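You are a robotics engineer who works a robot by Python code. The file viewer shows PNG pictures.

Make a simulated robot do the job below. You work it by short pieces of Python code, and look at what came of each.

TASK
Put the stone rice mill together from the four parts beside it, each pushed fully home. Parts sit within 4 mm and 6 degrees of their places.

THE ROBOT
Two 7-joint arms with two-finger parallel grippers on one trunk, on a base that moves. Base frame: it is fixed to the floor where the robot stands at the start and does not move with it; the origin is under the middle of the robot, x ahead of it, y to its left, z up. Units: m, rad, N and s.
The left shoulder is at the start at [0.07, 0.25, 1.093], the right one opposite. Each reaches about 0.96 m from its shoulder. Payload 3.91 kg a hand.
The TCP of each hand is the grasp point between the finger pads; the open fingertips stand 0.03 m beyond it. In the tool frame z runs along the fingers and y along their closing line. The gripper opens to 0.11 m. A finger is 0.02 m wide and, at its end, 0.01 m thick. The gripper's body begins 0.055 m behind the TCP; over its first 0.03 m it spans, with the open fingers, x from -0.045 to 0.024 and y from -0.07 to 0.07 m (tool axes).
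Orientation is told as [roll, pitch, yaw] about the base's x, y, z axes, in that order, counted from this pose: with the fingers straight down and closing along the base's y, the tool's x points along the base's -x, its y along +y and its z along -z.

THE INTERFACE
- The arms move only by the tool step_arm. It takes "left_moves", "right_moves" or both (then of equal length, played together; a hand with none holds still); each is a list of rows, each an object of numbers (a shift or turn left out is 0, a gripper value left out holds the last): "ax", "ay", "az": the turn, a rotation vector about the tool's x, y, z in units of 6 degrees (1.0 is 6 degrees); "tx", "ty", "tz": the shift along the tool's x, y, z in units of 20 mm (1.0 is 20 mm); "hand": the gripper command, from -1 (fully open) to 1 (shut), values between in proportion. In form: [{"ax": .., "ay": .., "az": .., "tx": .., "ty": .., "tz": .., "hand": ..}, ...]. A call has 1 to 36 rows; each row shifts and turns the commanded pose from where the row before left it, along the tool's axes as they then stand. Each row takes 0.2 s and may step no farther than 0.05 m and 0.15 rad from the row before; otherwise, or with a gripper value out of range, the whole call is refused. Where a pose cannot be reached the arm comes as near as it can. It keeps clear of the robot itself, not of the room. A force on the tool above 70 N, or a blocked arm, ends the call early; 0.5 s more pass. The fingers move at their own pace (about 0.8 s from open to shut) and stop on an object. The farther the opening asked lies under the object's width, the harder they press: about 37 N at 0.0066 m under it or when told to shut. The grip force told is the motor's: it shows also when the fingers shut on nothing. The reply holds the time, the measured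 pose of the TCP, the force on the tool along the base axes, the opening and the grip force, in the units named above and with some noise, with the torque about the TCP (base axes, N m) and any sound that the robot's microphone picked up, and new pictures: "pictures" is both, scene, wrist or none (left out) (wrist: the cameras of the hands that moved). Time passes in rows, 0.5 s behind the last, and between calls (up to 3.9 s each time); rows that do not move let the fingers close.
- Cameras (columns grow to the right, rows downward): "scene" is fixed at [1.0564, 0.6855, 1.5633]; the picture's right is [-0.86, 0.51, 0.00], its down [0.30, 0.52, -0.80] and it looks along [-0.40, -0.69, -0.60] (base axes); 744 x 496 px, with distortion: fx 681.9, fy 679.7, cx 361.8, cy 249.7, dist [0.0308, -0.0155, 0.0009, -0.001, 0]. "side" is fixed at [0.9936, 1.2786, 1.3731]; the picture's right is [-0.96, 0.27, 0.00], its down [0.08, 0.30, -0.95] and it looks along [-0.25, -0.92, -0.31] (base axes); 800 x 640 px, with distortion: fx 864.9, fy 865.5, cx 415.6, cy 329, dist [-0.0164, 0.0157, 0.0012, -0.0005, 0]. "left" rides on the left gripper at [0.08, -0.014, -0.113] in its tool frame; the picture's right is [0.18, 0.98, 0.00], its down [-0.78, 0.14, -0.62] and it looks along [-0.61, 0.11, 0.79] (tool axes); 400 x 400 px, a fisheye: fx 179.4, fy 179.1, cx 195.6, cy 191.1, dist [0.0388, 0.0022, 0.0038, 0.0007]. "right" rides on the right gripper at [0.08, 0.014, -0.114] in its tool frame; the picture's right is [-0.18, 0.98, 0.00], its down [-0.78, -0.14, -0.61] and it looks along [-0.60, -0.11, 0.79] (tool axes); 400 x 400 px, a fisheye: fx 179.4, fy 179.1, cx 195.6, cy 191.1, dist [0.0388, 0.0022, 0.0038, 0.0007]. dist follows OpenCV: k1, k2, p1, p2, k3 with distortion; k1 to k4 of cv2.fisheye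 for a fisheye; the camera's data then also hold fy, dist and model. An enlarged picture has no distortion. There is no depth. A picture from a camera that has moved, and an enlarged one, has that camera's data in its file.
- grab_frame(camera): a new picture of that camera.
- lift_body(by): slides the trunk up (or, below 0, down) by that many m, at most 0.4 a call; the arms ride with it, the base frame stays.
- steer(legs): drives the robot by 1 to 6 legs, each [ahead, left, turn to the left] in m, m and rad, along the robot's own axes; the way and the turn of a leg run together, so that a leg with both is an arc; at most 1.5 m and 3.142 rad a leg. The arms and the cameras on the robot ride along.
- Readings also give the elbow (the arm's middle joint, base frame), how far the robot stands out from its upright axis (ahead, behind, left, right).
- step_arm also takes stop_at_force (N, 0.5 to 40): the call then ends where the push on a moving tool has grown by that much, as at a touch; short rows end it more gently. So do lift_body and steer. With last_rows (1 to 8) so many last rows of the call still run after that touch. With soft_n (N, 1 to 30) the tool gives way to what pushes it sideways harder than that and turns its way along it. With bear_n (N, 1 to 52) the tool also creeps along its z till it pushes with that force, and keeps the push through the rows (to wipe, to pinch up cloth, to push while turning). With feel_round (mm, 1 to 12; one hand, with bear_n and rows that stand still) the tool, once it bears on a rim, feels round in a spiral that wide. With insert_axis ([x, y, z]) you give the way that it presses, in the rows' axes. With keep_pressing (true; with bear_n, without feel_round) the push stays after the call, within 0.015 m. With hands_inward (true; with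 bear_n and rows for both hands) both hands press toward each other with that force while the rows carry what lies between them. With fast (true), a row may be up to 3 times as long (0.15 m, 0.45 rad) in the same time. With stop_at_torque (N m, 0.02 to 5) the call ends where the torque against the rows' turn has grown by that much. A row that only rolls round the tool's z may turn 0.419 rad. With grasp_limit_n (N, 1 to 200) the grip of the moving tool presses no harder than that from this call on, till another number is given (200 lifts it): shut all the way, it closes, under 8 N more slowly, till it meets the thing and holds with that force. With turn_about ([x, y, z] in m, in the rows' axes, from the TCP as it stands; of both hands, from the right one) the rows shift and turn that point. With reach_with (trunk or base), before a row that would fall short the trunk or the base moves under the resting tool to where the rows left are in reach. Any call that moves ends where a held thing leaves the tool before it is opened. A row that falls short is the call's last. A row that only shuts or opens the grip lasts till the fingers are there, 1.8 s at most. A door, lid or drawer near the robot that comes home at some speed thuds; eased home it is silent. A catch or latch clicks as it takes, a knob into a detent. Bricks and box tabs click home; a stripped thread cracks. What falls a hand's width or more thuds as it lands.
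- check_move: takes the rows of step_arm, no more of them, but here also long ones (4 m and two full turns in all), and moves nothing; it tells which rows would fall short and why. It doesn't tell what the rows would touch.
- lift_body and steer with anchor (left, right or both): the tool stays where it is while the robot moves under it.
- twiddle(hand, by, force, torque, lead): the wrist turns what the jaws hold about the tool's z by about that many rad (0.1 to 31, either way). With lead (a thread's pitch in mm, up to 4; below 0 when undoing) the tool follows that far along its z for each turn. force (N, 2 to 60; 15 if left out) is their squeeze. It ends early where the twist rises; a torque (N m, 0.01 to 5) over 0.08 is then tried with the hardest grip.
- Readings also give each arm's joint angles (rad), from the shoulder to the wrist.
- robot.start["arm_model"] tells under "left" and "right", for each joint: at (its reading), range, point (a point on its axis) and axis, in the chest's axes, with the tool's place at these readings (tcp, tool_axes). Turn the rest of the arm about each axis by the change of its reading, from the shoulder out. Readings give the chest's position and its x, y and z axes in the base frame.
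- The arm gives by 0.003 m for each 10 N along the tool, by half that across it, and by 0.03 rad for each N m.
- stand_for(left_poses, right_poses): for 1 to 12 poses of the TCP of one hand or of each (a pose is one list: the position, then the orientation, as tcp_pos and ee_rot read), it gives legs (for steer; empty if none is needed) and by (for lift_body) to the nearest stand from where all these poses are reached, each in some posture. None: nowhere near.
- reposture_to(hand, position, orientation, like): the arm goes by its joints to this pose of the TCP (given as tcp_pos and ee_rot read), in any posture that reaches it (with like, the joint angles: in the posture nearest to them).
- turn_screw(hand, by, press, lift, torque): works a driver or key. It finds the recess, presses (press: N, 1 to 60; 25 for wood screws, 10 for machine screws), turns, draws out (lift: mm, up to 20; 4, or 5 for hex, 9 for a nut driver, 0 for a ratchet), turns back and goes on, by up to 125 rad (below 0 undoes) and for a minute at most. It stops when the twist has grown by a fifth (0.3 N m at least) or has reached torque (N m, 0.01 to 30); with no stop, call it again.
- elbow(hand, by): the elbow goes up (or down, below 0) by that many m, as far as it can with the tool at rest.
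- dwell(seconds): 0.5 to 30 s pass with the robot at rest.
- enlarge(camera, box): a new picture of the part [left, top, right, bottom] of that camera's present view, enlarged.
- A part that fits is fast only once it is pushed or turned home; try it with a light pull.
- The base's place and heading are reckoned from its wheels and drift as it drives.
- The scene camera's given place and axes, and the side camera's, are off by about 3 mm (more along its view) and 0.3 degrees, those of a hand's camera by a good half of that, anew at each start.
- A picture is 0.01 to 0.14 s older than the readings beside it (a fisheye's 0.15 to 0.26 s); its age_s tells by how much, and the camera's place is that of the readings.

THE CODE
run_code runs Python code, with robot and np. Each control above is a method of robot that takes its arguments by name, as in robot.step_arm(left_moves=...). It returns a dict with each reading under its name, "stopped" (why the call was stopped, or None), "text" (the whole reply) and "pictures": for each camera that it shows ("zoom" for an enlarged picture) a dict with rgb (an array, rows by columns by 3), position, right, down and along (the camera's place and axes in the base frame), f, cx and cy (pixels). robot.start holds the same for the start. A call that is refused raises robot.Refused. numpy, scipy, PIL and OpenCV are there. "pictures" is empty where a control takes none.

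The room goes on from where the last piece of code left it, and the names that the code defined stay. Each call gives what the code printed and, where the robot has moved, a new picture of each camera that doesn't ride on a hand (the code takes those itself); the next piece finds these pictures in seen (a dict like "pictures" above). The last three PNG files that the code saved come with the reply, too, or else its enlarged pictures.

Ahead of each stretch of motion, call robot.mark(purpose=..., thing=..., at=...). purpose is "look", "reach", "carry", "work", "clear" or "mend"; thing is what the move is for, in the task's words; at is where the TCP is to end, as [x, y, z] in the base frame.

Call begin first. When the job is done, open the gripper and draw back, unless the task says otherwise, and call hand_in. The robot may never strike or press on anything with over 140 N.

Request:
begin()

```text
The code runs in /workdir/runs/start0.
time: 0.0
left_tcp_pos: [0.4996, 0.0286, 1.019]
left_ee_rot: [0.0, 0.003, -0.002]
left_contact_force: [0.0, -0.6, -0.3]
left_ft_torque: [-0.01, 0.03, -0.02]
left_width: 0.1099
left_grasp_force: 0.1
left_joint angles: [1.56, 0.375, -1.241, 1.857, -1.489, 1.885, -1.648]
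left_elbow: [0.4465, 0.3778, 1.0954]
right_tcp_pos: [0.4082, -0.4016, 0.9934]
right_ee_rot: [0.0, 0.001, 0.001]
right_contact_force: [0.2, -0.2, 0.1]
right_ft_torque: [-0.01, -0.03, -0.02]
right_width: 0.1102
right_grasp_force: 0.2
right_joint angles: [0.812, 1.304, -0.415, 2.224, -1.468, 2.007, -2.309]
right_elbow: [0.1666, -0.6375, 1.0291]
trunk travel left (down, up): [-0.528, 0.412]
robot x, y, heading: [0.0029, 0.0001, -0.0]
stands out: [0.545, 0.29, 0.45, 0.718]
chest position: [0.0035, -0.0022, 1.0915]
chest axes: [[1.0, 0.0, -0.0034], [0.0, 1.0, 0.0014], [0.0034, -0.0014, 1.0]]
at 0 s; pictures: scene, side
```

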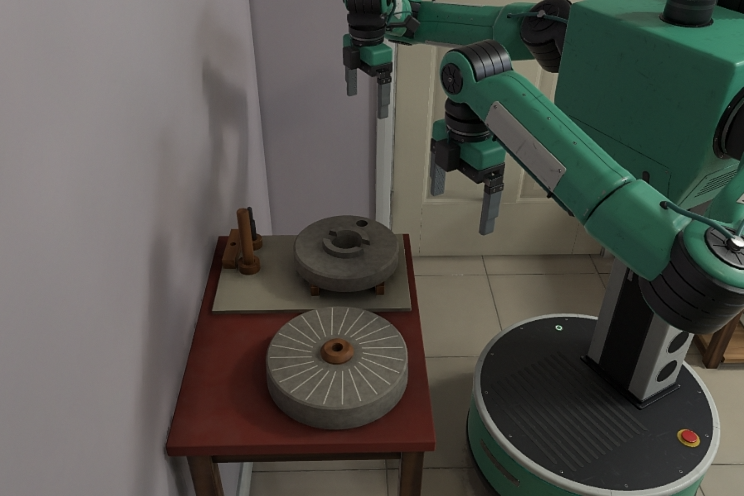

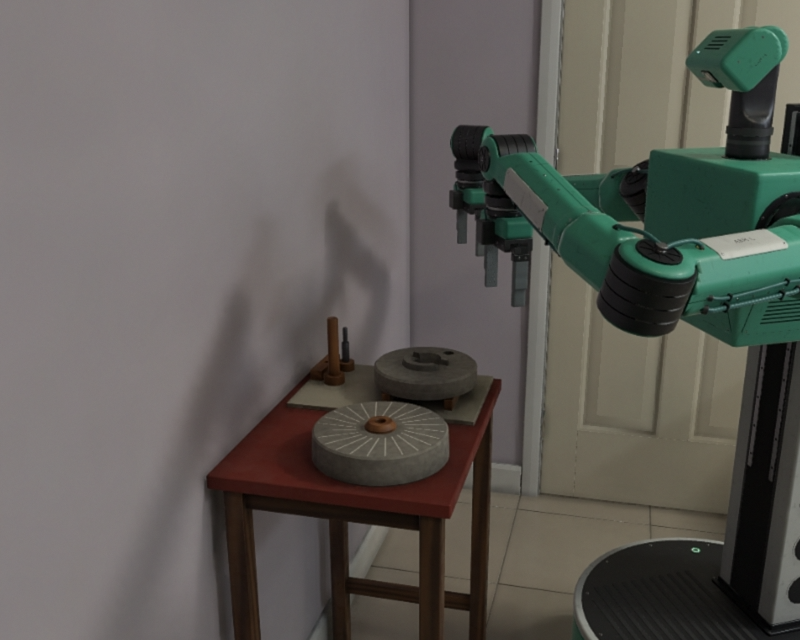

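```python
from PIL import Image
import cv2
def save(p,name):
    Image.fromarray(p['rgb'] if isinstance(p,dict) else p).save(name)
print(robot.start.keys())
print(robot.start['arm_model'])
a=robot.enlarge(camera='scene',box=[200,190,300,290]); save(a['pictures']['zoom'],'a.png')
b=robot.enlarge(camera='scene',box=[285,195,410,320]); save(b['pictures']['zoom'],'b.png')
c=robot.enlarge(camera='side',box=[290,300,390,400]); save(c['pictures']['zoom'],'c.png')
print(a['text']); print({k:(v if k!='rgb' else v.shape) for k,v in a['pictures']['zoom'].items()})
```

```text
dict_keys(['stopped', 'text', 'time', 'left_tcp_pos', 'left_ee_rot', 'left_contact_force', 'left_ft_torque', 'left_width', 'left_grasp_force', 'left_joint angles', 'left_elbow', 'right_tcp_pos', 'right_ee_rot', 'right_contact_force', 'right_ft_torque', 'right_width', 'right_grasp_force', 'right_joint angles', 'right_elbow', 'trunk travel left (down, up)', 'robot x, y, heading', 'stands out', 'chest position', 'chest axes', 'pictures', 'arm_model'])
{'left': {'at': [1.56015, 0.37455, -1.2411, 1.85651, -1.48807, 1.8853, -1.64829], 'range': [[-1.15192, 2.96706], [-0.40143, 2.56563], [-2.56563, 2.56563], [0.03491, 2.51327], [-2.86234, 2.86234], [-2.00713, 2.00713], [-3.00197, 3.00197]], 'point': [[0.0663, 0.1759, 0.0003], [0.0663, 0.2515, 0.0002], [0.178, 0.2954, -0.0007], [0.4456, 0.3802, 0.0038], [0.4739, 0.2701, 0.0423], [0.492, 0.0317, 0.1206], [0.4923, 0.0316, 0.0656]], 'axis': [[0.0, -1.0, 0.0014], [0.0073, 0.0014, 1.0], [-0.9306, -0.3658, 0.0073], [0.1115, -0.3026, -0.9466], [-0.072, 0.9476, -0.3114], [0.997, 0.0776, 0.0055], [-0.0056, 0.0017, 1.0]], 'slides': [False, False, False, False, False, False, False], 'tcp': [0.4931, 0.0313, -0.0694], 'tool_axes': [[-1.0, -0.0001, -0.0056], [-0.0001, 1.0, -0.0017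], [0.0056, -0.0017, -1.0]]}, 'right': {'at': [0.81158, 1.30411, -0.41626, 2.22372, -1.4673, 2.00713, -2.30907], 'range': [[-1.15192, 2.96706], [-0.40143, 2.56563], [-2.56563, 2.56563], [0.03491, 2.51327], [-2.86234, 2.86234], [-2.00713, 2.00713], [-3.00197, 3.00197]], 'point': [[0.0663, -0.1729, 0.0008], [0.0663, -0.2485, 0.0009], [0.0893, -0.3643, -0.0206], [0.1612, -0.6323, -0.0629], [0.2473, -0.5669, -0.0106], [0.4001, -0.398, 0.0963], [0.4004, -0.3981, 0.0413]], 'axis': [[0.0, -1.0, 0.0014], [-0.686, -0.001, -0.7276], [0.1918, -0.9649, -0.1795], [-0.3646, -0.2398, 0.8997], [0.6073, 0.6712, 0.425], [-0.7397, 0.6729, -0.0056], [0.0059, -0.0019, -1.0]], 'slides': [False, False, False, False, False, False, False], 'tcp': [0.4012, -0.3984, -0.0937], 'tool_axes': [[-1.0, -0.0001, -0.0059], [-0.0001, 1.0, -0.0019], [0.0059, -0.0019, -1.0]]}}
4.99 times; it has an f, cx and cy of its own
{'position': array([1.0564, 0.6855, 1.5633]), 'right': array([-0.8628,  0.5056,  0.    ]), 'down': array([ 0.305 ,  0.5205, -0.7975]), 'along': array([-0.4032, -0.6881, -0.6033]), 'f': 3402.2, 'cx': 928.5, 'cy': 298.8, 'age_s': 0.041, 'rgb': (500, 744, 3)}
at 0 s; pictures: a.png, b.png, c.png
```

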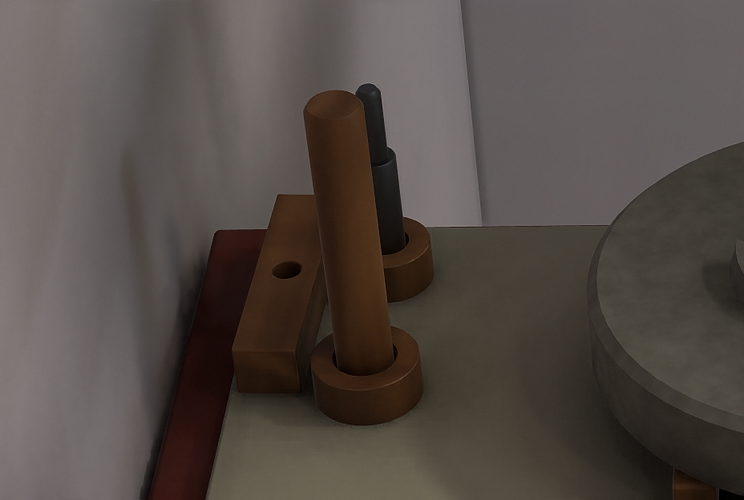

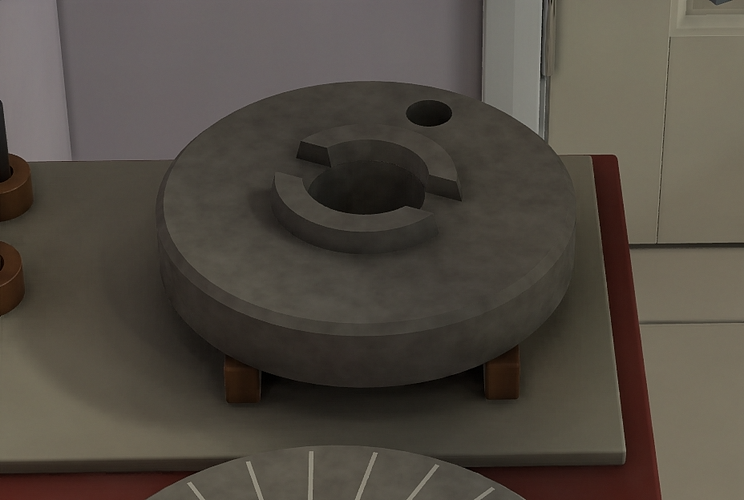

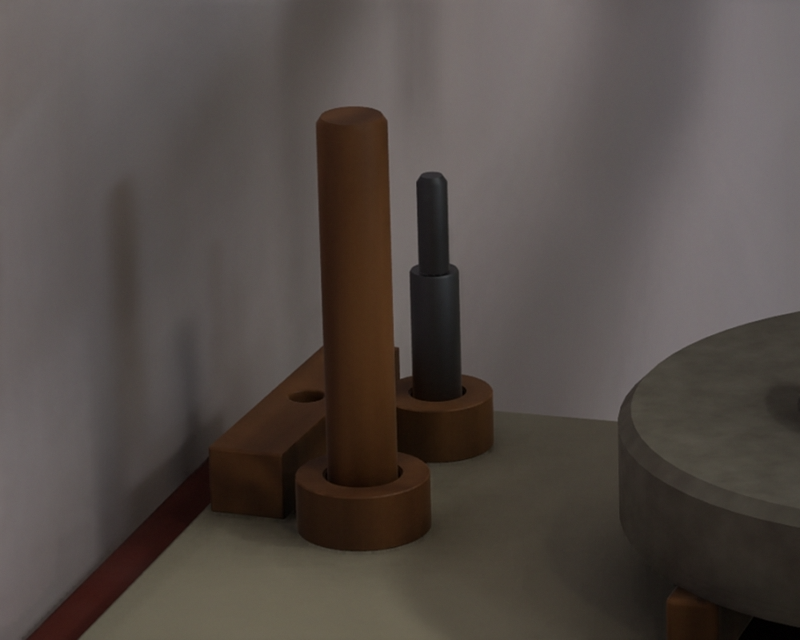

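```python
Z={}
Z['a']=a['pictures']['zoom'];Z['b']=b['pictures']['zoom'];Z['c']=c['pictures']['zoom']
def zoom(n,cam,box):
    r=robot.enlarge(camera=cam,box=box); Z[n]=r['pictures']['zoom']; save(Z[n],n+'.png'); print(n,Z[n]['rgb'].shape,Z[n]['f'])
zoom('d','side',[365,325,490,425])
zoom('e','side',[305,380,455,500])
zoom('f','scene',[250,295,425,440])
```

```text
d (640, 800, 3) 5533.2
e (640, 800, 3) 4613.6
f (500, 744, 3) 2353.6
at 0 s; pictures: d.png, e.png, f.png
```

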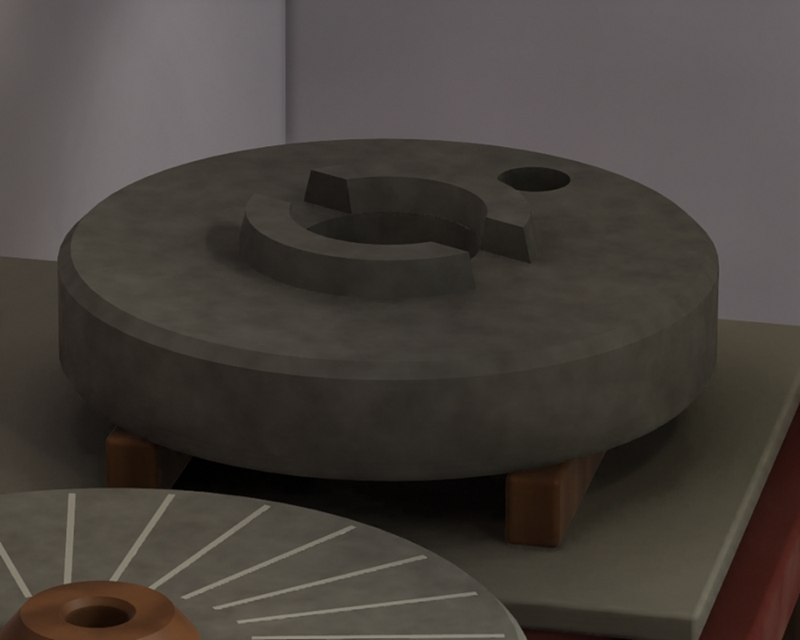

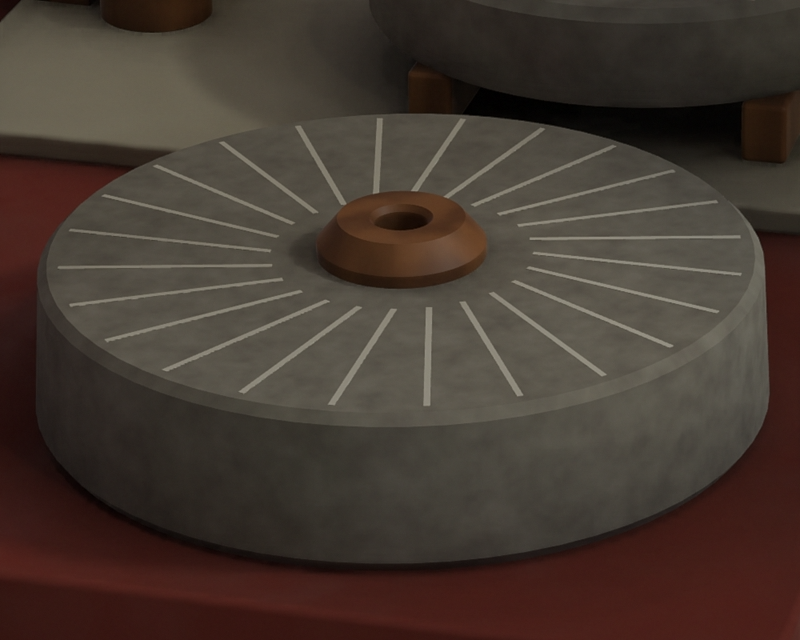

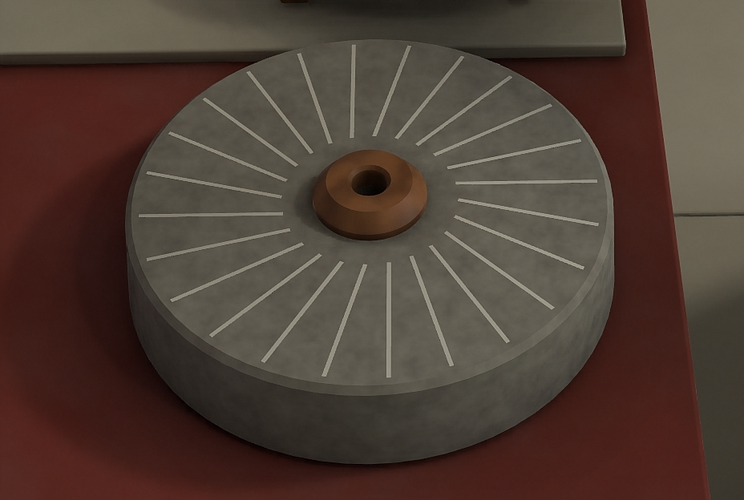

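```python
for cam in ['left','right']:
    r=robot.grab_frame(camera=cam); p=r['pictures'][cam]; Z[cam+'0']=p
    save(cv2.resize(p['rgb'],None,fx=2,fy=2,interpolation=cv2.INTER_CUBIC),cam+'0.png')
    print({k:(v if k!='rgb' else v.shape) for k,v in p.items()})
```

```text
{'position': array([0.42  , 0.0152, 1.133 ]), 'right': array([-0.1792,  0.9838,  0.0011]), 'down': array([0.7761, 0.1407, 0.6147]), 'along': array([ 0.6046,  0.111 , -0.7888]), 'f': 179.4, 'cx': 195.6, 'cy': 191.1, 'fy': 179.1, 'dist': array([0.0388, 0.0022, 0.0038, 0.0007]), 'model': 'fisheye', 'age_s': 0.236, 'rgb': (400, 400, 3)}
{'position': array([ 0.3291, -0.3865,  1.1089]), 'right': array([1.785e-01, 9.839e-01, 4.000e-04]), 'down': array([ 0.7754, -0.1409,  0.6155]), 'along': array([ 0.6057, -0.1095, -0.7881]), 'f': 179.4, 'cx': 195.6, 'cy': 191.1, 'fy': 179.1, 'dist': array([0.0388, 0.0022, 0.0038, 0.0007]), 'model': 'fisheye', 'age_s': 0.167, 'rgb': (400, 400, 3)}
at 0 s; pictures: left0.png, right0.png
```

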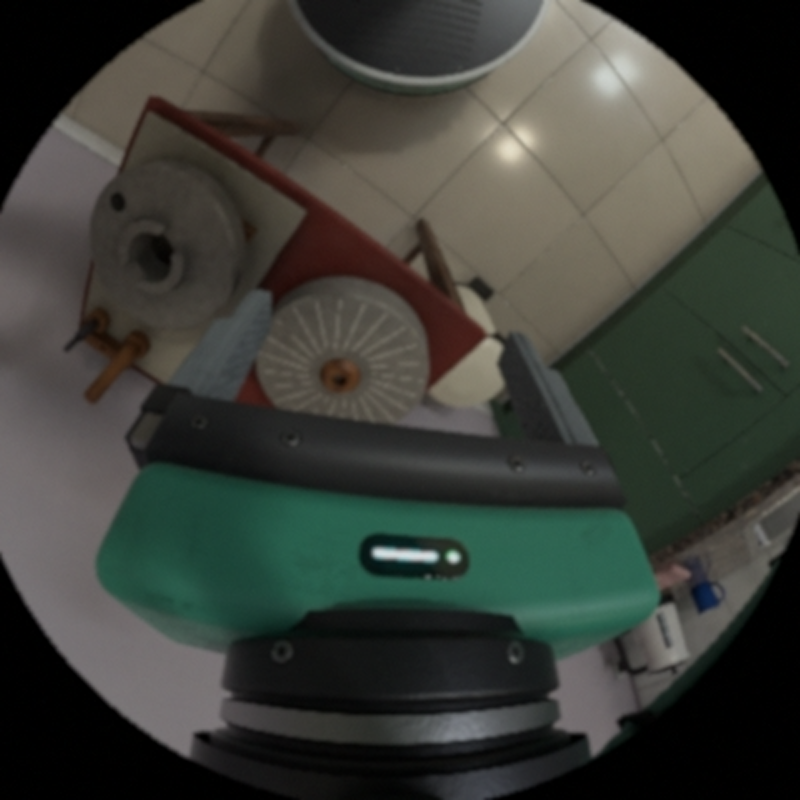

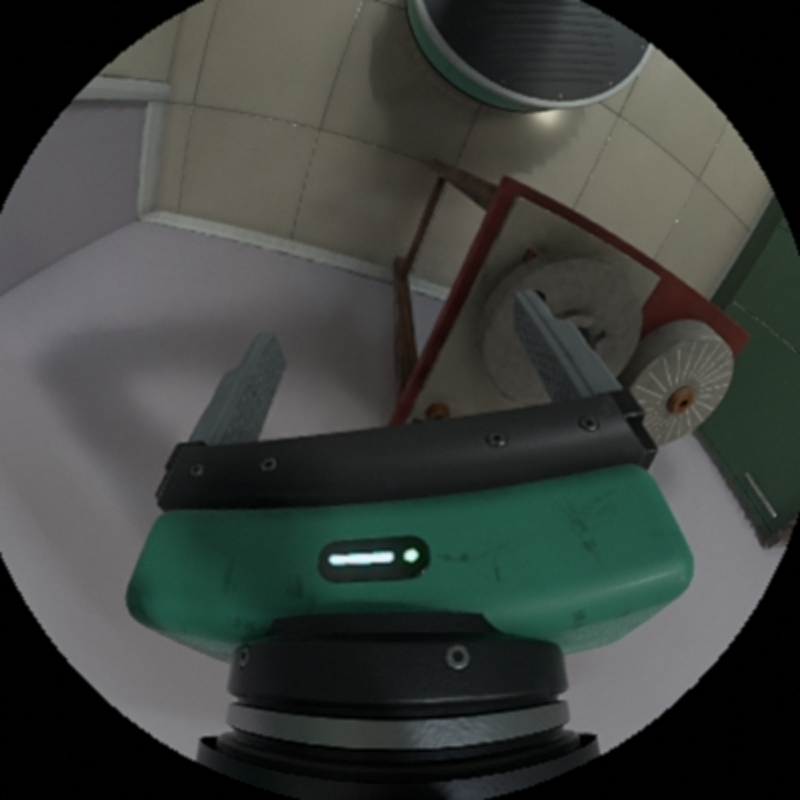

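```python
zoom('l1','left',[20,65,140,210])
zoom('l2','left',[120,135,220,235])
zoom('r1','right',[230,115,380,235])
for n in ['l1','l2','r1']: print({k:(v if k!='rgb' else v.shape) for k,v in Z[n].items()})
```

```text
l1 (400, 400, 3) 174.4
l2 (400, 400, 3) 661.8
r1 (400, 400, 3) 277.4
{'position': array([0.42  , 0.0152, 1.133 ]), 'right': array([-0.1792,  0.9838,  0.0011]), 'down': array([0.7761, 0.1407, 0.6147]), 'along': array([ 0.6046,  0.111 , -0.7888]), 'f': 174.4, 'cx': 373.9, 'cy': 373.9, 'age_s': 0.236, 'rgb': (400, 400, 3)}
{'position': array([0.42  , 0.0152, 1.133 ]), 'right': array([-0.1792,  0.9838,  0.0011]), 'down': array([0.7761, 0.1407, 0.6147]), 'along': array([ 0.6046,  0.111 , -0.7888]), 'f': 661.8, 'cx': 305.1, 'cy': 225.6, 'age_s': 0.236, 'rgb': (400, 400, 3)}
{'position': array([ 0.3291, -0.3865,  1.1089]), 'right': array([1.785e-01, 9.839e-01, 4.000e-04]), 'down': array([ 0.7754, -0.1409,  0.6155]), 'along': array([ 0.6057, -0.1095, -0.7881]), 'f': 277.4, 'cx': -54.1, 'cy': 242.4, 'age_s': 0.167, 'rgb': (400, 400, 3)}
at 0 s; pictures: l1.png, l2.png, r1.png
```

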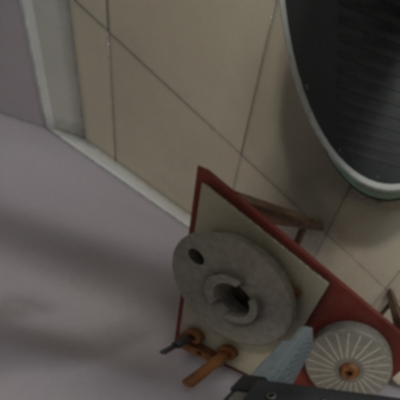

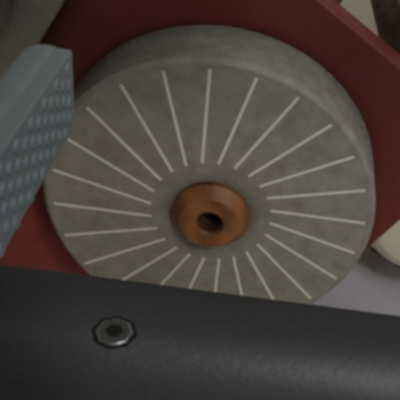

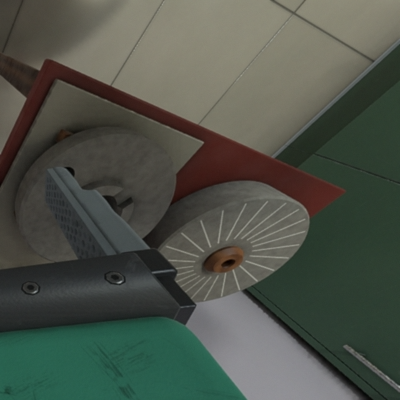

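```python
from scipy.spatial.transform import Rotation as Rot
from scipy.optimize import least_squares
np.set_printoptions(precision=4,suppress=True,linewidth=150)
def ray(p,uv):
    if isinstance(p,str): p=Z[p]
    u,v=uv
    if p.get('model')=='fisheye':
        K=np.array([[p['f'],0,p['cx']],[0,p['fy'],p['cy']],[0,0,1]])
        x,y=cv2.fisheye.undistortPoints(np.array([[[u,v]]],float),K,np.array(p['dist'],float))[0,0]
    elif 'dist' in p:
        K=np.array([[p['f'],0,p['cx']],[0,p['fy'],p['cy']],[0,0,1]])
        x,y=cv2.undistortPoints(np.array([[[u,v]]],float),K,np.array(p['dist'],float))[0,0]
    else:
        x=(u-p['cx'])/p['f'];y=(v-p['cy'])/p['f']
    d=p['along']+x*p['right']+y*p['down']
    return np.array(p['position']),d/np.linalg.norm(d)
def proj(p,X):
    if isinstance(p,str): p=Z[p]
    X=np.atleast_2d(X)-p['position']
    x=X@p['right'];y=X@p['down'];z=X@p['along']
    if p.get('model')=='fisheye':
        r=np.hypot(x,y);th=np.arctan2(r,z);k=p['dist']
        td=th*(1+k[0]*th**2+k[1]*th**4+k[2]*th**6+k[3]*th**8)
        return np.c_[p['cx']+p['f']*td*x/r,p['cy']+p['fy']*td*y/r]
    return np.c_[p['cx']+p['f']*x/z,p['cy']+p['f']*y/z]
def tri(*obs):
    A=np.zeros((3,3));b=np.zeros(3);R=[]
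    for n,uv in obs:
        o,d=ray(n,uv);M=np.eye(3)-np.outer(d,d);A+=M;b+=M@o;R.append((o,M))
    X=np.linalg.solve(A,b)
    return X,np.array([np.linalg.norm(M@(X-o)) for o,M in R])*1000
def onz(p,uv,z):
    o,d=ray(p,uv);return o+d*(z-o[2])/d[2]
print('bush hole',tri(('f',(370.5,181)),('e',(402,217)),('l2',(210,221)),('r1',(229,263))))
print('handle hole',tri(('b',(429,113)),('d',(534,179)),('l1',(196,256))))
print('handle top',tri(('a',(333,104)),('c',(351,116)),('left0',(92,397))) if 0 else tri(('a',(333,104)),('c',(351,116)),('l1',(187,383))))
print('spindle top',tri(('a',(368,87)),('c',(431,175)),('l1',(162,352))))
print('bar hole',tri(('a',(286,270)),('c',(307,397))))
print('table corner',tri(('b',(615,156)),('l1',(199,166)),('r1',(46,59))))
print('mat corner',tri(('b',(624,455)),('d',(700,618)),('l1',(329,283)),('r1',(204,142))))
```

```text
bush hole (array([0.6998, 0.0008, 0.7817]), array([2.388 , 2.3093, 2.3979, 1.7761]))
handle hole (array([ 0.4961, -0.2714,  0.786 ]), array([3.5694, 2.3501, 1.8175]))
handle top (array([ 0.7201, -0.322 ,  0.8624]), array([3.666 , 1.9408, 1.9206]))
spindle top (array([ 0.6834, -0.3872,  0.8195]), array([4.316 , 2.0832, 2.5366]))
bar hole (array([ 0.724 , -0.398 ,  0.7425]), array([1.5689, 1.5689]))
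table corner (array([ 0.3804, -0.2738,  0.717 ]), array([2.8339, 3.3797, 1.6046]))
mat corner (array([ 0.5124, -0.0647,  0.7284]), array([2.2459, 1.7041, 2.8171, 1.4922]))
at 0 s; pictures: none, as the robot has not moved
```

```python
zoom('l3','left',[45,88,105,148])
zoom('l4','left',[28,148,84,204])
zoom('l5','left',[140,157,200,217])
for n in ['l3','l4','l5']:
    im=Z[n]['rgb'].astype(float); im=np.clip((im/255)**0.7*255*1.2,0,255).astype(np.uint8)
    save(cv2.resize(im,None,fx=2,fy=2,interpolation=cv2.INTER_CUBIC),n+'.png')
```

```text
l3 (400, 400, 3) 604.1
l4 (400, 400, 3) 675.2
l5 (400, 400, 3) 1150.1
at 0 s; pictures: l3.png, l4.png, l5.png
```

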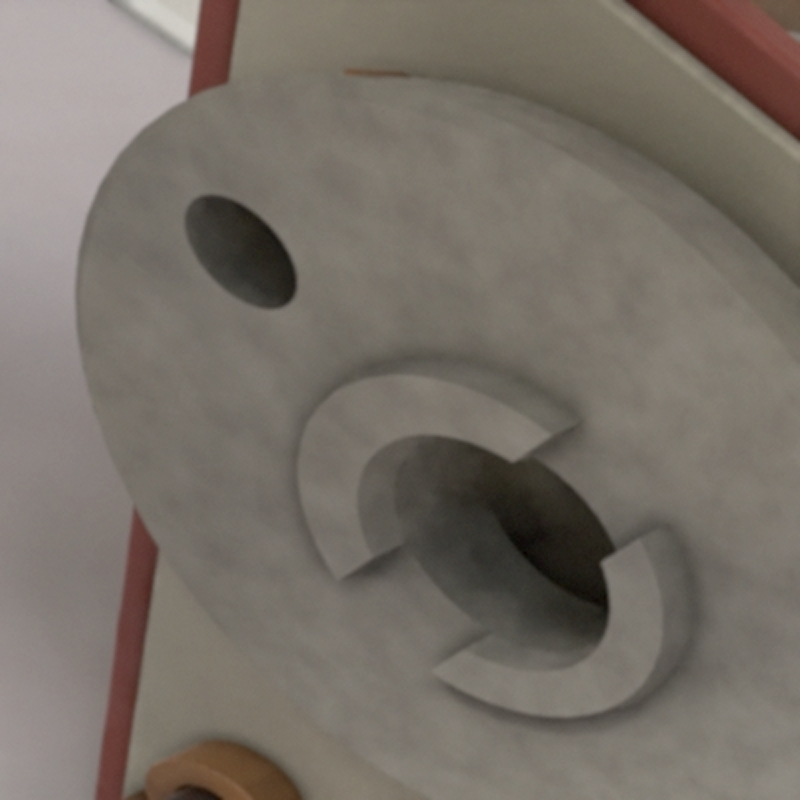

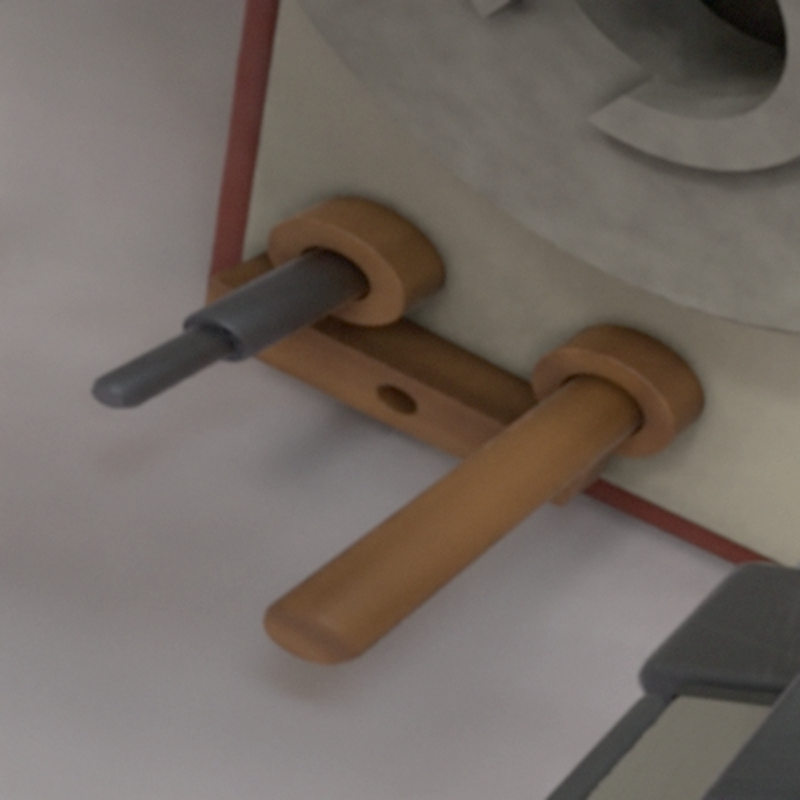

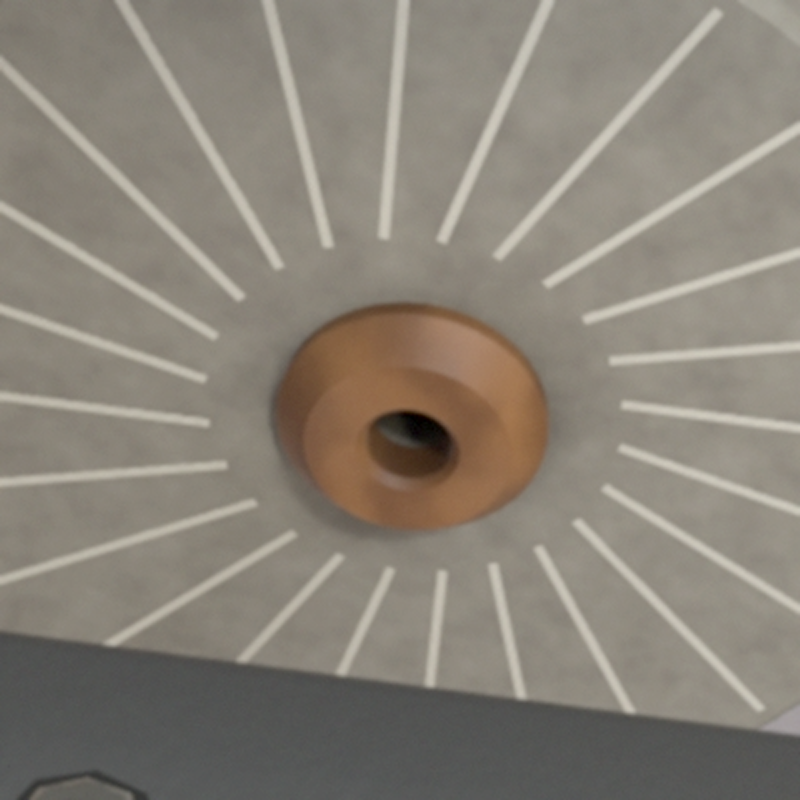

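```python
def show(n,s=2,g=0.7,k=1.2,name=None,im=None):
    im=(Z[n]['rgb'] if im is None else im).astype(float); im=np.clip((im/255)**g*255*k,0,255).astype(np.uint8)
    if s!=1: im=cv2.resize(im,None,fx=s,fy=s,interpolation=cv2.INTER_CUBIC)
    save(im,(name or n)+'.png'); return im
zoom('r2','right',[310,160,370,220]);show('r2')
zoom('r3','right',[225,75,285,135]);show('r3')
zoom('r4','right',[190,170,250,230]);show('r4')
```

```text
r2 (400, 400, 3) 616.0
r3 (400, 400, 3) 824.4
r4 (400, 400, 3) 1150.1
at 0 s; pictures: r2.png, r3.png, r4.png
```

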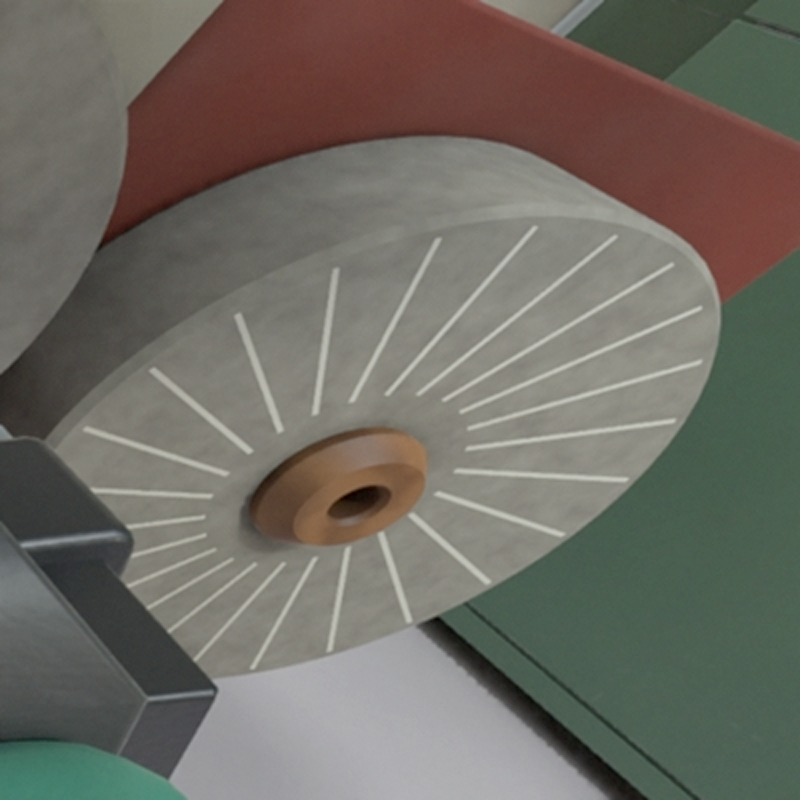

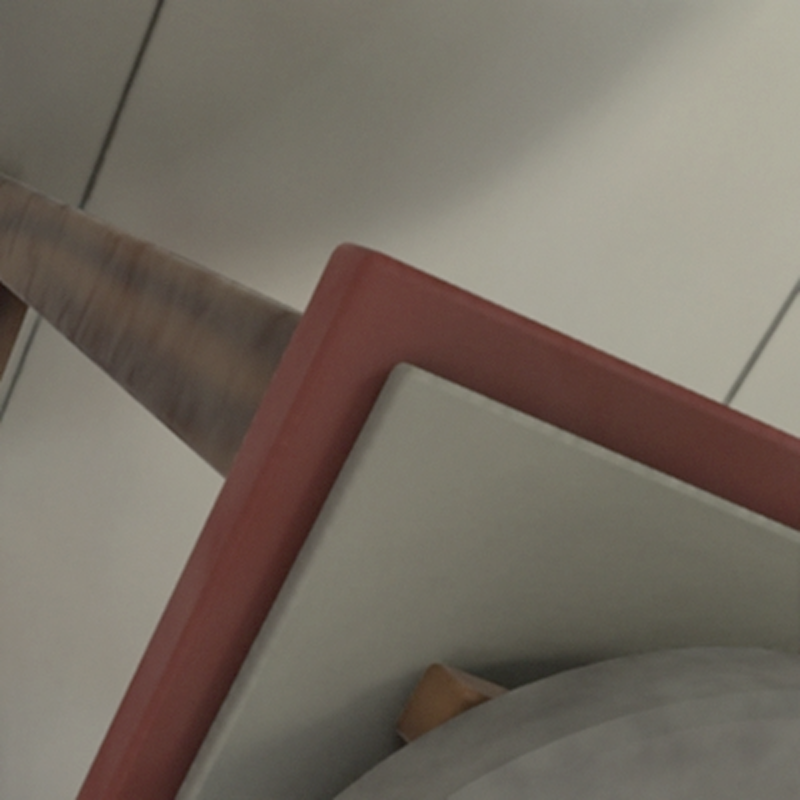

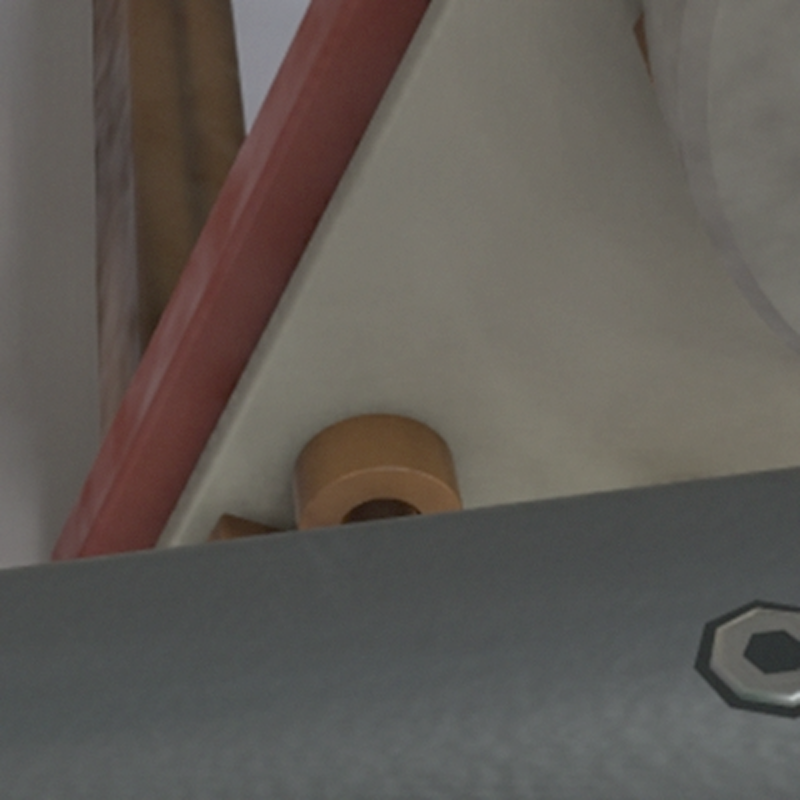

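```python
zoom('g','scene',[150,200,460,470]);show('g',1)
zoom('h','side',[195,300,515,540]);show('h',1)
zoom('l6','left',[55,35,115,95]);show('l6')
```

```text
g (500, 744, 3) 1263.7
h (640, 800, 3) 2160.0
l6 (400, 400, 3) 467.4
at 0 s; pictures: g.png, h.png, l6.png
```

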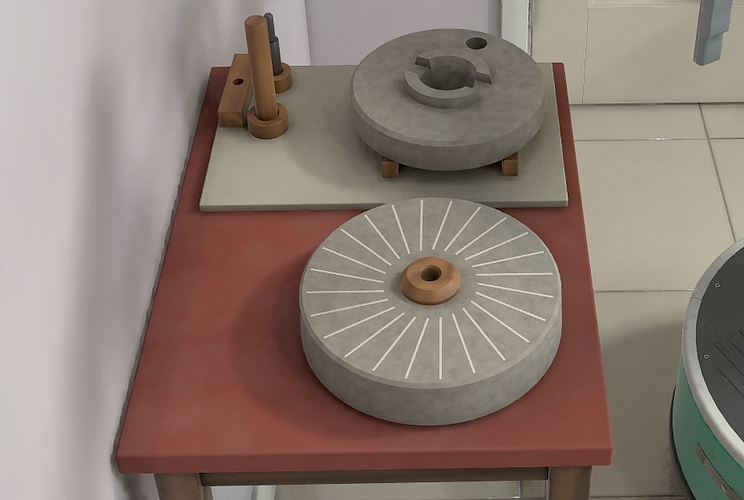

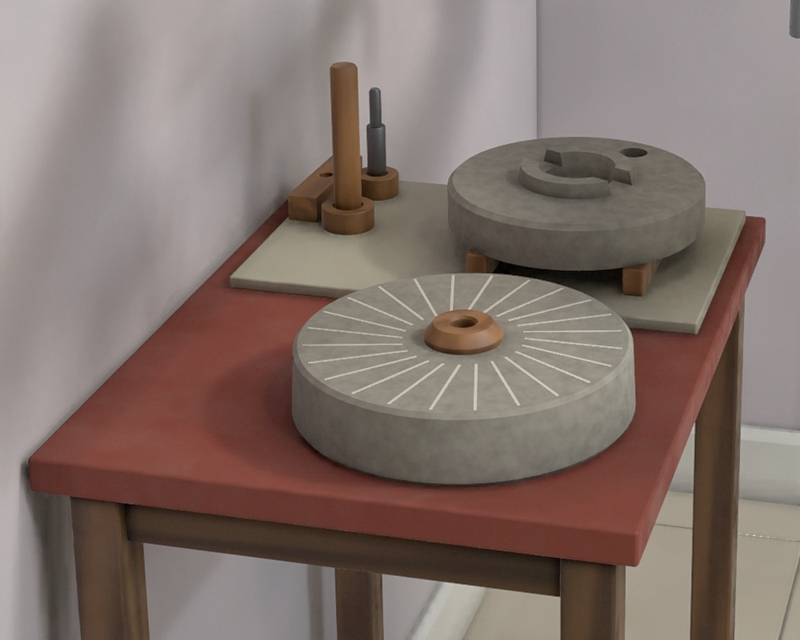

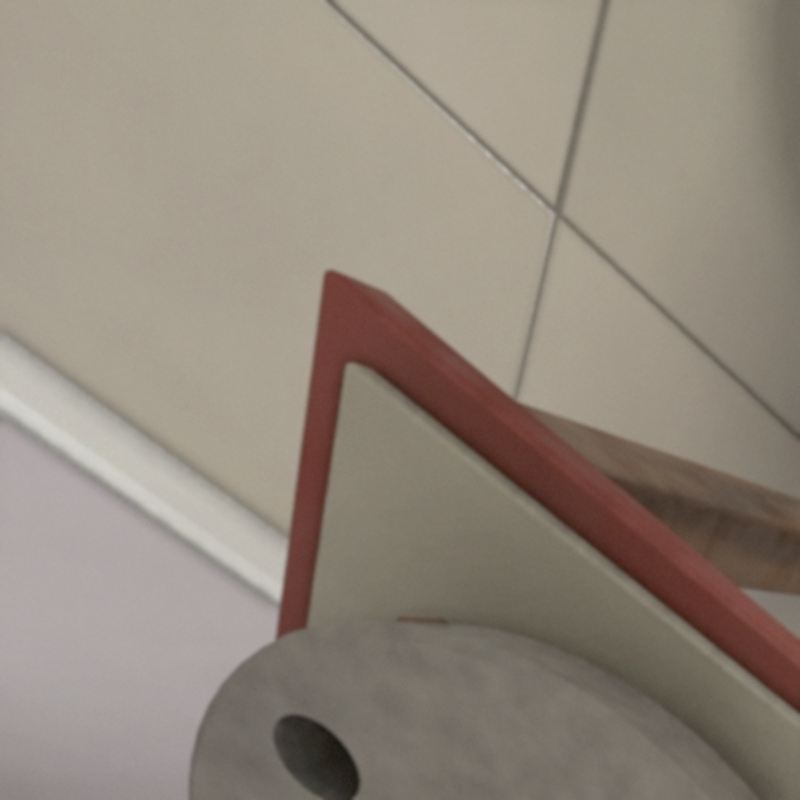

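```python
def h2(uv): return ((uv[0]+.5)/2-.5,(uv[1]+.5)/2-.5)
CAM={}
for n in Z:
    pos=Z[n]['position']
    CAM[n]='scene' if abs(pos[1]-0.6855)<1e-3 else 'side' if abs(pos[1]-1.2786)<1e-3 else 'L0' if pos[1]>-0.1 else 'R0'
pts={
 'A_lo_t':[('b',(301,141)),('d',(312,170)),('l3',h2((339,580)))],
 'A_li_t':[('b',(327,148)),('d',(347,179)),('l3',h2((372,557)))],
 'A_li_b':[('b',(330,166)),('d',(351,213)),('l3',h2((402,545)))],
 'A_ri_t':[('b',(428,175)),('d',(487,216)),('l3',h2((514,461)))],
 'A_ro_t':[('b',(458,182)),('d',(524,226)),('l3',h2((551,435)))],
 'A_ro_b':[('b',(462,201)),('d',(529,262)),('l3',h2((580,424)))],
 'B_lo_t':[('b',(276,172)),('l3',h2((433,673)))],
 'B_li_t':[('b',(302,178)),('l3',h2((467,650)))],
 'B_ri_t':[('b',(406,206)),('d',(431,241)),('l3',h2((602,563)))],
 'B_ro_t':[('b',(432,213)),('d',(469,251)),('l3',h2((641,537)))],
 'hhole':[('b',(429,113)),('d',(534,179)),('l3',h2((241,252)))],
 'bush':[('f',(370.5,181)),('e',(402,217)),('l5',h2((411,444))),('r2',h2((359,504)))],
 'barhole':[('a',(286.5,270)),('c',(307,397)),('l4',h2((397,398)))],
 'htop':[('a',(333,104)),('c',(351,116)),('l4',h2((309,637)))],
 'stop':[('a',(368,87)),('c',(431,175)),('l4',h2((106,393)))],
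 'matc1':[('b',(590,155)),('h',(744,210)),('l6',h2((347,362))),('r3',h2((404,364)))],
}
# radial lines on the lower stone: end points, index found from the angle
lines={'f':[(353,45),(409,46),(462,56),(510,77),(551,105),(581,141),(597,181),(598,224),(584,268),(553,307),(508,342),(451,365),(388,377),(324,376),(263,361),(211,335),(171,301),(147,260),(139,216),(147,173),(169,132),(204,99),(248,72),(299,54)],
 'e':[(380,118),(463,119),(543,129),(615,146),(674,171),(717,202),(740,237),(741,274),(718,311),(672,346),(604,375),(520,395),(427,405),(331,404),(242,392),(164,370),(106,340),(70,305),(58,268),(69,231),(103,196),(155,166),(221,142),(297,126)],
 'r2':[h2(p) for p in [(84,429),(151,369),(238,314),(336,268),(439,238),(536,227),(616,236),(673,264),(702,308),(702,361),(676,421),(627,480),(563,535),(489,583),(409,623),(330,652),(252,668)]],
 'l2':[(209.5,69),(256,78),(298,98),(331,125),(354,156),(365,190),(364,223),(336,279)[:0] or (163,71),(121,85),(87,108),(68,139)]}
linesin={'l5':[h2(p) for p in [(384,239),(442,242),(497,259),(545,286),(585,321),(610,361),(622,405),(620,448),(604,487),(576,521),(538,547),(493,564),(443,571),(391,568),(342,555),(296,534),(256,503),(227,465),(209,423),(206,379),(217,336),(242,298),(280,267),(329,247)]]}
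names=list(pts); cams=['scene','side','L0','R0']
def corr(n,d):
    p=dict(Z[n]);R=Rot.from_rotvec(d[3:]).as_matrix()
    p['position']=p['position']+d[:3]
    for k in['right','down','along']:p[k]=R@p[k]
    return p
c0=np.array([0.70,0.0]);
for n in lines:
    P=np.array([onz(n,uv,0.77) for uv in lines[n]])[:,:2]-c0
    print(n,np.round(np.degrees(np.arctan2(P[:,1],P[:,0]))%15,1),np.round(np.hypot(*P.T),3))
```

```text
f [6.1 6.4 6.9 7.1 7.2 7.1 7.3 7.4 7.  7.  6.2 5.7 5.2 5.  4.5 4.2 4.1 4.1 4.  4.2 4.1 4.7 5.1 5.5] [0.11  0.11  0.11  0.108 0.108 0.107 0.107 0.106 0.105 0.104 0.104 0.103 0.104 0.104 0.104 0.105 0.106 0.107 0.107 0.108 0.109 0.109 0.11  0.11 ]
e [6.6 5.8 4.8 4.  3.4 2.8 2.7 2.9 3.2 3.4 3.7 4.3 4.9 5.5 6.3 6.9 7.5 8.  8.7 9.1 8.9 8.6 8.  7.5] [0.101 0.1   0.1   0.101 0.102 0.103 0.104 0.106 0.107 0.108 0.109 0.11  0.11  0.111 0.11  0.11  0.11  0.109 0.108 0.106 0.104 0.103 0.102 0.101]
r2 [6.8 6.2 5.6 5.2 4.8 4.3 4.1 3.9 3.7 4.  4.  4.3 4.7 5.1 5.4 6.2 6.5] [0.104 0.104 0.103 0.104 0.104 0.104 0.105 0.106 0.107 0.108 0.109 0.109 0.11  0.11  0.111 0.111 0.109]
l2 [5.3 5.4 5.4 5.6 6.  6.  6.1 5.1 5.  5.2 5.1] [0.107 0.107 0.107 0.107 0.108 0.107 0.107 0.107 0.106 0.106 0.103]
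at 0 s; pictures: none, as the robot has not moved
```

```python
LO=[]
for D,which in((lines,0),(linesin,1)):
  for n in D:
    for uv in D[n]:
        P=onz(n,uv,0.77)[:2]-c0
        LO.append((n,uv,int(round((np.degrees(np.arctan2(P[1],P[0]))-5.6)/15)),which))
def res(x):
    d={c:x[6*i:6*i+6] for i,c in enumerate(cams)}
    cx,cy,cz,a0,ro,ri=x[24:30];P=x[30:].reshape(-1,3)
    C={n:corr(n,d[CAM[n]]) for n in CAM}
    r=[]
    for c in cams:
        s=1 if c in('scene','side') else 0.6
        r+=list(d[c][:3]/(0.0022*s))+list(d[c][3:]/np.radians(0.22*s))
    for k,nm in enumerate(names):
        for n,uv in pts[nm]:
            sg=(1.5 if CAM[n] in('scene','side') else 0.8)*(2 if nm in('htop','stop','matc1') else 1)
            r+=list((proj(C[n],P[k])[0]-uv)/sg)
    for n,uv,k,w in LO:
        a=a0+np.radians(15*k);rr=(ro,ri)[w]
        r+=list((proj(C[n],[cx+rr*np.cos(a),cy+rr*np.sin(a),cz])[0]-uv)/1.0)
    return np.array(r)
x0=np.r_[np.zeros(24),0.7,0,0.77,np.radians(5.6),0.107,0.04,np.concatenate([tri(*pts[n])[0] for n in names])]
s=least_squares(res,x0,loss='soft_l1',x_scale=0.001)
x=s.x;print(np.sqrt(np.mean(s.fun**2)))
cov=np.linalg.inv(s.jac.T@s.jac);sd=np.sqrt(np.diag(cov))
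DC={c:x[6*i:6*i+6] for i,c in enumerate(cams)}
for c in cams: print(c,DC[c][:3]*1000,np.degrees(DC[c][3:]))
print(x[24:30],sd[24:30])
PT={nm:x[30:].reshape(-1,3)[k] for k,nm in enumerate(names)}
C={n:corr(n,DC[CAM[n]]) for n in CAM}
for k,nm in enumerate(names): print(nm,PT[nm],sd[30+3*k:33+3*k],[np.round(proj(C[n],PT[nm])[0]-uv,1) for n,uv in pts[nm]])
```

```text
2.7297134028815635
scene [-0.4475 -2.868  -1.8742] [ 0.1189 -0.0117 -0.0467]
side [ 1.0127  1.1633 -0.1504] [-0.1564  0.0168 -0.0804]
L0 [0.0134 0.4314 2.1414] [-0.114   0.0889  0.3049]
R0 [-0.1886 -0.1529 -0.6131] [-0.012   0.0433  0.0208]
[ 0.7002 -0.0003  0.7709  0.0983  0.1063  0.0409] [0.0011 0.0011 0.0016 0.0014 0.0002 0.0002]
A_lo_t [ 0.5699 -0.2649  0.8006] [0.0012 0.0015 0.0018] [array([0.3, 0.4]), array([-0.2, -0.2]), array([-0.1, -0. ])]
A_li_t [ 0.5618 -0.254   0.8007] [0.0012 0.0014 0.0018] [array([-0. , -0.1]), array([-0.2, -0.1]), array([ 0.1, -0.1])]
A_li_b [ 0.561  -0.253   0.7902] [0.0012 0.0015 0.0018] [array([-0.2,  0.1]), array([-1. , -1.1]), array([ 0.4, -0.7])]
A_ri_t [ 0.5303 -0.2106  0.8006] [0.0011 0.0014 0.0018] [array([ 1.6, -0.3]), array([-0.1,  0.8]), array([-0.3,  0.3])]
A_ro_t [ 0.522  -0.1994  0.8007] [0.0011 0.0013 0.0018] [array([-1.2, -0.7]), array([0.5, 0.2]), array([ 0.1, -0. ])]
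A_ro_b [ 0.521  -0.1981  0.7898] [0.0012 0.0014 0.0018] [array([-2. , -0.5]), array([-0.2, -0.6]), array([ 0.5, -0.5])]
B_lo_t [ 0.5922 -0.2483  0.801 ] [0.0012 0.0015 0.0019] [array([0.2, 0.3]), array([-0.1,  0.1])]
B_li_t [ 0.5839 -0.2373  0.8007] [0.0013 0.0016 0.002 ] [array([0.9, 1.4]), array([-0.3,  0.2])]
B_ri_t [ 0.5524 -0.1948  0.8006] [0.0011 0.0013 0.0017] [array([-0.1,  0.2]), array([0.5, 0.2]), array([-0.1,  0.2])]
B_ro_t [ 0.544  -0.1835  0.8005] [0.0012 0.0014 0.0018] [array([1.7, 0.5]), array([0.5, 0.8]), array([-0.7,  0.8])]
hhole [ 0.4971 -0.2683  0.7895] [0.0012 0.0015 0.0018] [array([-0.6, -0. ]), array([ 0.1, -0.2]), array([ 0.1, -0.1])]
bush [0.6997 0.0005 0.7821] [0.0012 0.0013 0.0017] [array([0.6, 0.7]), array([1.6, 2.8]), array([-5.3,  2. ]), array([ 0.4, -0.5])]
barhole [ 0.7273 -0.3781  0.7539] [0.0014 0.0018 0.0019] [array([0.8, 1.1]), array([-0.4, -0.3]), array([-0.2,  0.1])]
htop [ 0.7208 -0.3152  0.8669] [0.0014 0.0018 0.0018] [array([1. , 2.5]), array([-0.1,  0.1]), array([-0.6,  0.4])]
stop [ 0.6838 -0.3818  0.8239] [0.0014 0.002  0.002 ] [array([-0.1,  1.9]), array([0.8, 0.2]), array([-0.4,  0.4])]
matc1 [ 0.4011 -0.2663  0.7299] [0.0012 0.0013 0.0021] [array([-0.8,  0.2]), array([1.3, 1.1]), array([ 0.2, -0.9]), array([0.1, 0.7])]
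at 0 s; pictures: none, as the robot has not moved
```

```python
cx,cy,cz,a0,ro,ri=x[24:30]
for n,uv,k,w in LO:
    a=a0+np.radians(15*k);rr=(ro,ri)[w]
    print(n,k,np.round(proj(C[n],[cx+rr*np.cos(a),cy+rr*np.sin(a),cz])[0]-uv,1),end=' | ')
print({k:(v if k!='rgb' else v.shape) for k,v in Z['l5'].items()})
```

```text
f -8 [ 0.4 -0.3] | f -9 [-0.1 -0.3] | f -10 [0.3 0.4] | f -11 [ 0.5 -0.7] | f -12 [-0.3 -0.3] | f 11 [-0.8 -0.8] | f 10 [-0.4 -0.1] | f 9 [-0.1  0.5] | f 8 [-0.7 -0. ] | f 7 [-0.2  1.1] | f 6 [-0.1 -0.4] | f 5 [0.8 0.4] | f 4 [0.7 0.3] | f 3 [-0.1 -0.1] | f 2 [-0.1  0.6] | f 1 [-0.3  0.6] | f 0 [ 0.3 -0.5] | f -1 [ 0.  -0.6] | f -2 [ 0.  -0.3] | f -3 [-0.1 -0.6] | f -4 [0.1 0.6] | f -5 [-0.4 -0.6] | f -6 [-0.2 -0.4] | f -7 [-0.3 -0.6] | e -7 [-0.2  0.6] | e -8 [0.1 0.4] | e -9 [-0.1 -0.4] | e -10 [-0.3 -0.1] | e -11 [ 0.1 -0.4] | e -12 [ 0.2 -0.7] | e 11 [ 0.3 -0.5] | e 10 [-0.   0.1] | e 9 [-0.1  0.5] | e 8 [-0.6 -0.1] | e 7 [ 0.1 -0.4] | e 6 [0.4 0. ] | e 5 [-0.1  0.2] | e 4 [0.1 0.2] | e 3 [-1.   0.2] | e 2 [-0.   0.2] | e 1 [-0.3  0.3] | e 0 [-0.2  0.1] | e -1 [-0.1 -0.5] | e -2 [ 0.7 -0.8] | e -3 [ 0.  -0.4] | e -4 [-0.2 -0.2] | e -5 [0.1 0.4] | e -6 [0.6 0.4] | r2 -8 [-0.2 -0.4] | r2 -9 [ 0.  -0.1] | r2 -10 [-0.4 -0.2] | r2 -11 [-0.   0.2] | r2 -12 [-0.1  0.1] | r2 11 [-0.1 -0.1] | r2 10 [ 0.3 -0.1] | r2 9 [ 0.3 -0.1] | r2 8 [ 0.1 -0.2] | r2 7 [-0.1  0.4] | r2 6 [-0.3  0.1] | r2 5 [0.1 0.2] | r2 4 [0.2 0.2] | r2 3 [-0.   0.3] | r2 2 [ 0.2 -0.2] | r2 1 [-0.5 -0.4] | r2 0 [-0.3  0.5] | l2 -12 [-2.7  0.9] | l2 11 [-2.8  1.3] | l2 10 [-3.2  0.9] | l2 9 [-3.1  1.1] | l2 8 [-3.8  2.1] | l2 7 [-4.   1.7] | l2 6 [-3.3  1.5] | l2 -11 [-3.   0.8] | l2 -10 [-3.3 -0.2] | l2 -9 [-3.3 -0.8] | l2 -8 [-7.4 -2.7] | l5 -12 [8.9 0.8] | l5 11 [8.3 4.6] | l5 10 [6.8 7.1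] | l5 9 [4.6 9.4] | l5 8 [ 0.6 11.3] | l5 8 [-11.9  -8.7] | l5 7 [-8.6 -9.4] | l5 6 [-5.5 -9.2] | l5 5 [-2.3 -8.1] | l5 4 [ 0.5 -6.9] | l5 3 [ 2.9 -5.1] | l5 2 [ 4.4 -3. ] | l5 1 [ 5.5 -0.7] | l5 0 [6.1 1.7] | l5 -1 [5.1 4. ] | l5 -2 [3.9 5.4] | l5 -3 [2.7 7.4] | l5 -4 [0.2 9.2] | l5 -6 [ -7.4 -11.2] | l5 -7 [ -3.9 -10.8] | l5 -8 [-0.1 -9.5] | l5 -9 [ 3.5 -7.7] | l5 -10 [ 6.4 -4.9] | l5 -11 [ 8.1 -2.1] | {'position': array([0.42  , 0.0152, 1.133 ]), 'right': array([-0.1792,  0.9838,  0.0011]), 'down': array([0.7761, 0.1407, 0.6147]), 'along': array([ 0.6046,  0.111 , -0.7888]), 'f': 1150.1, 'cx': 370.9, 'cy': 227.9, 'age_s': 0.236, 'rgb': (400, 400, 3)}
at 0 s; pictures: none, as the robot has not moved
```

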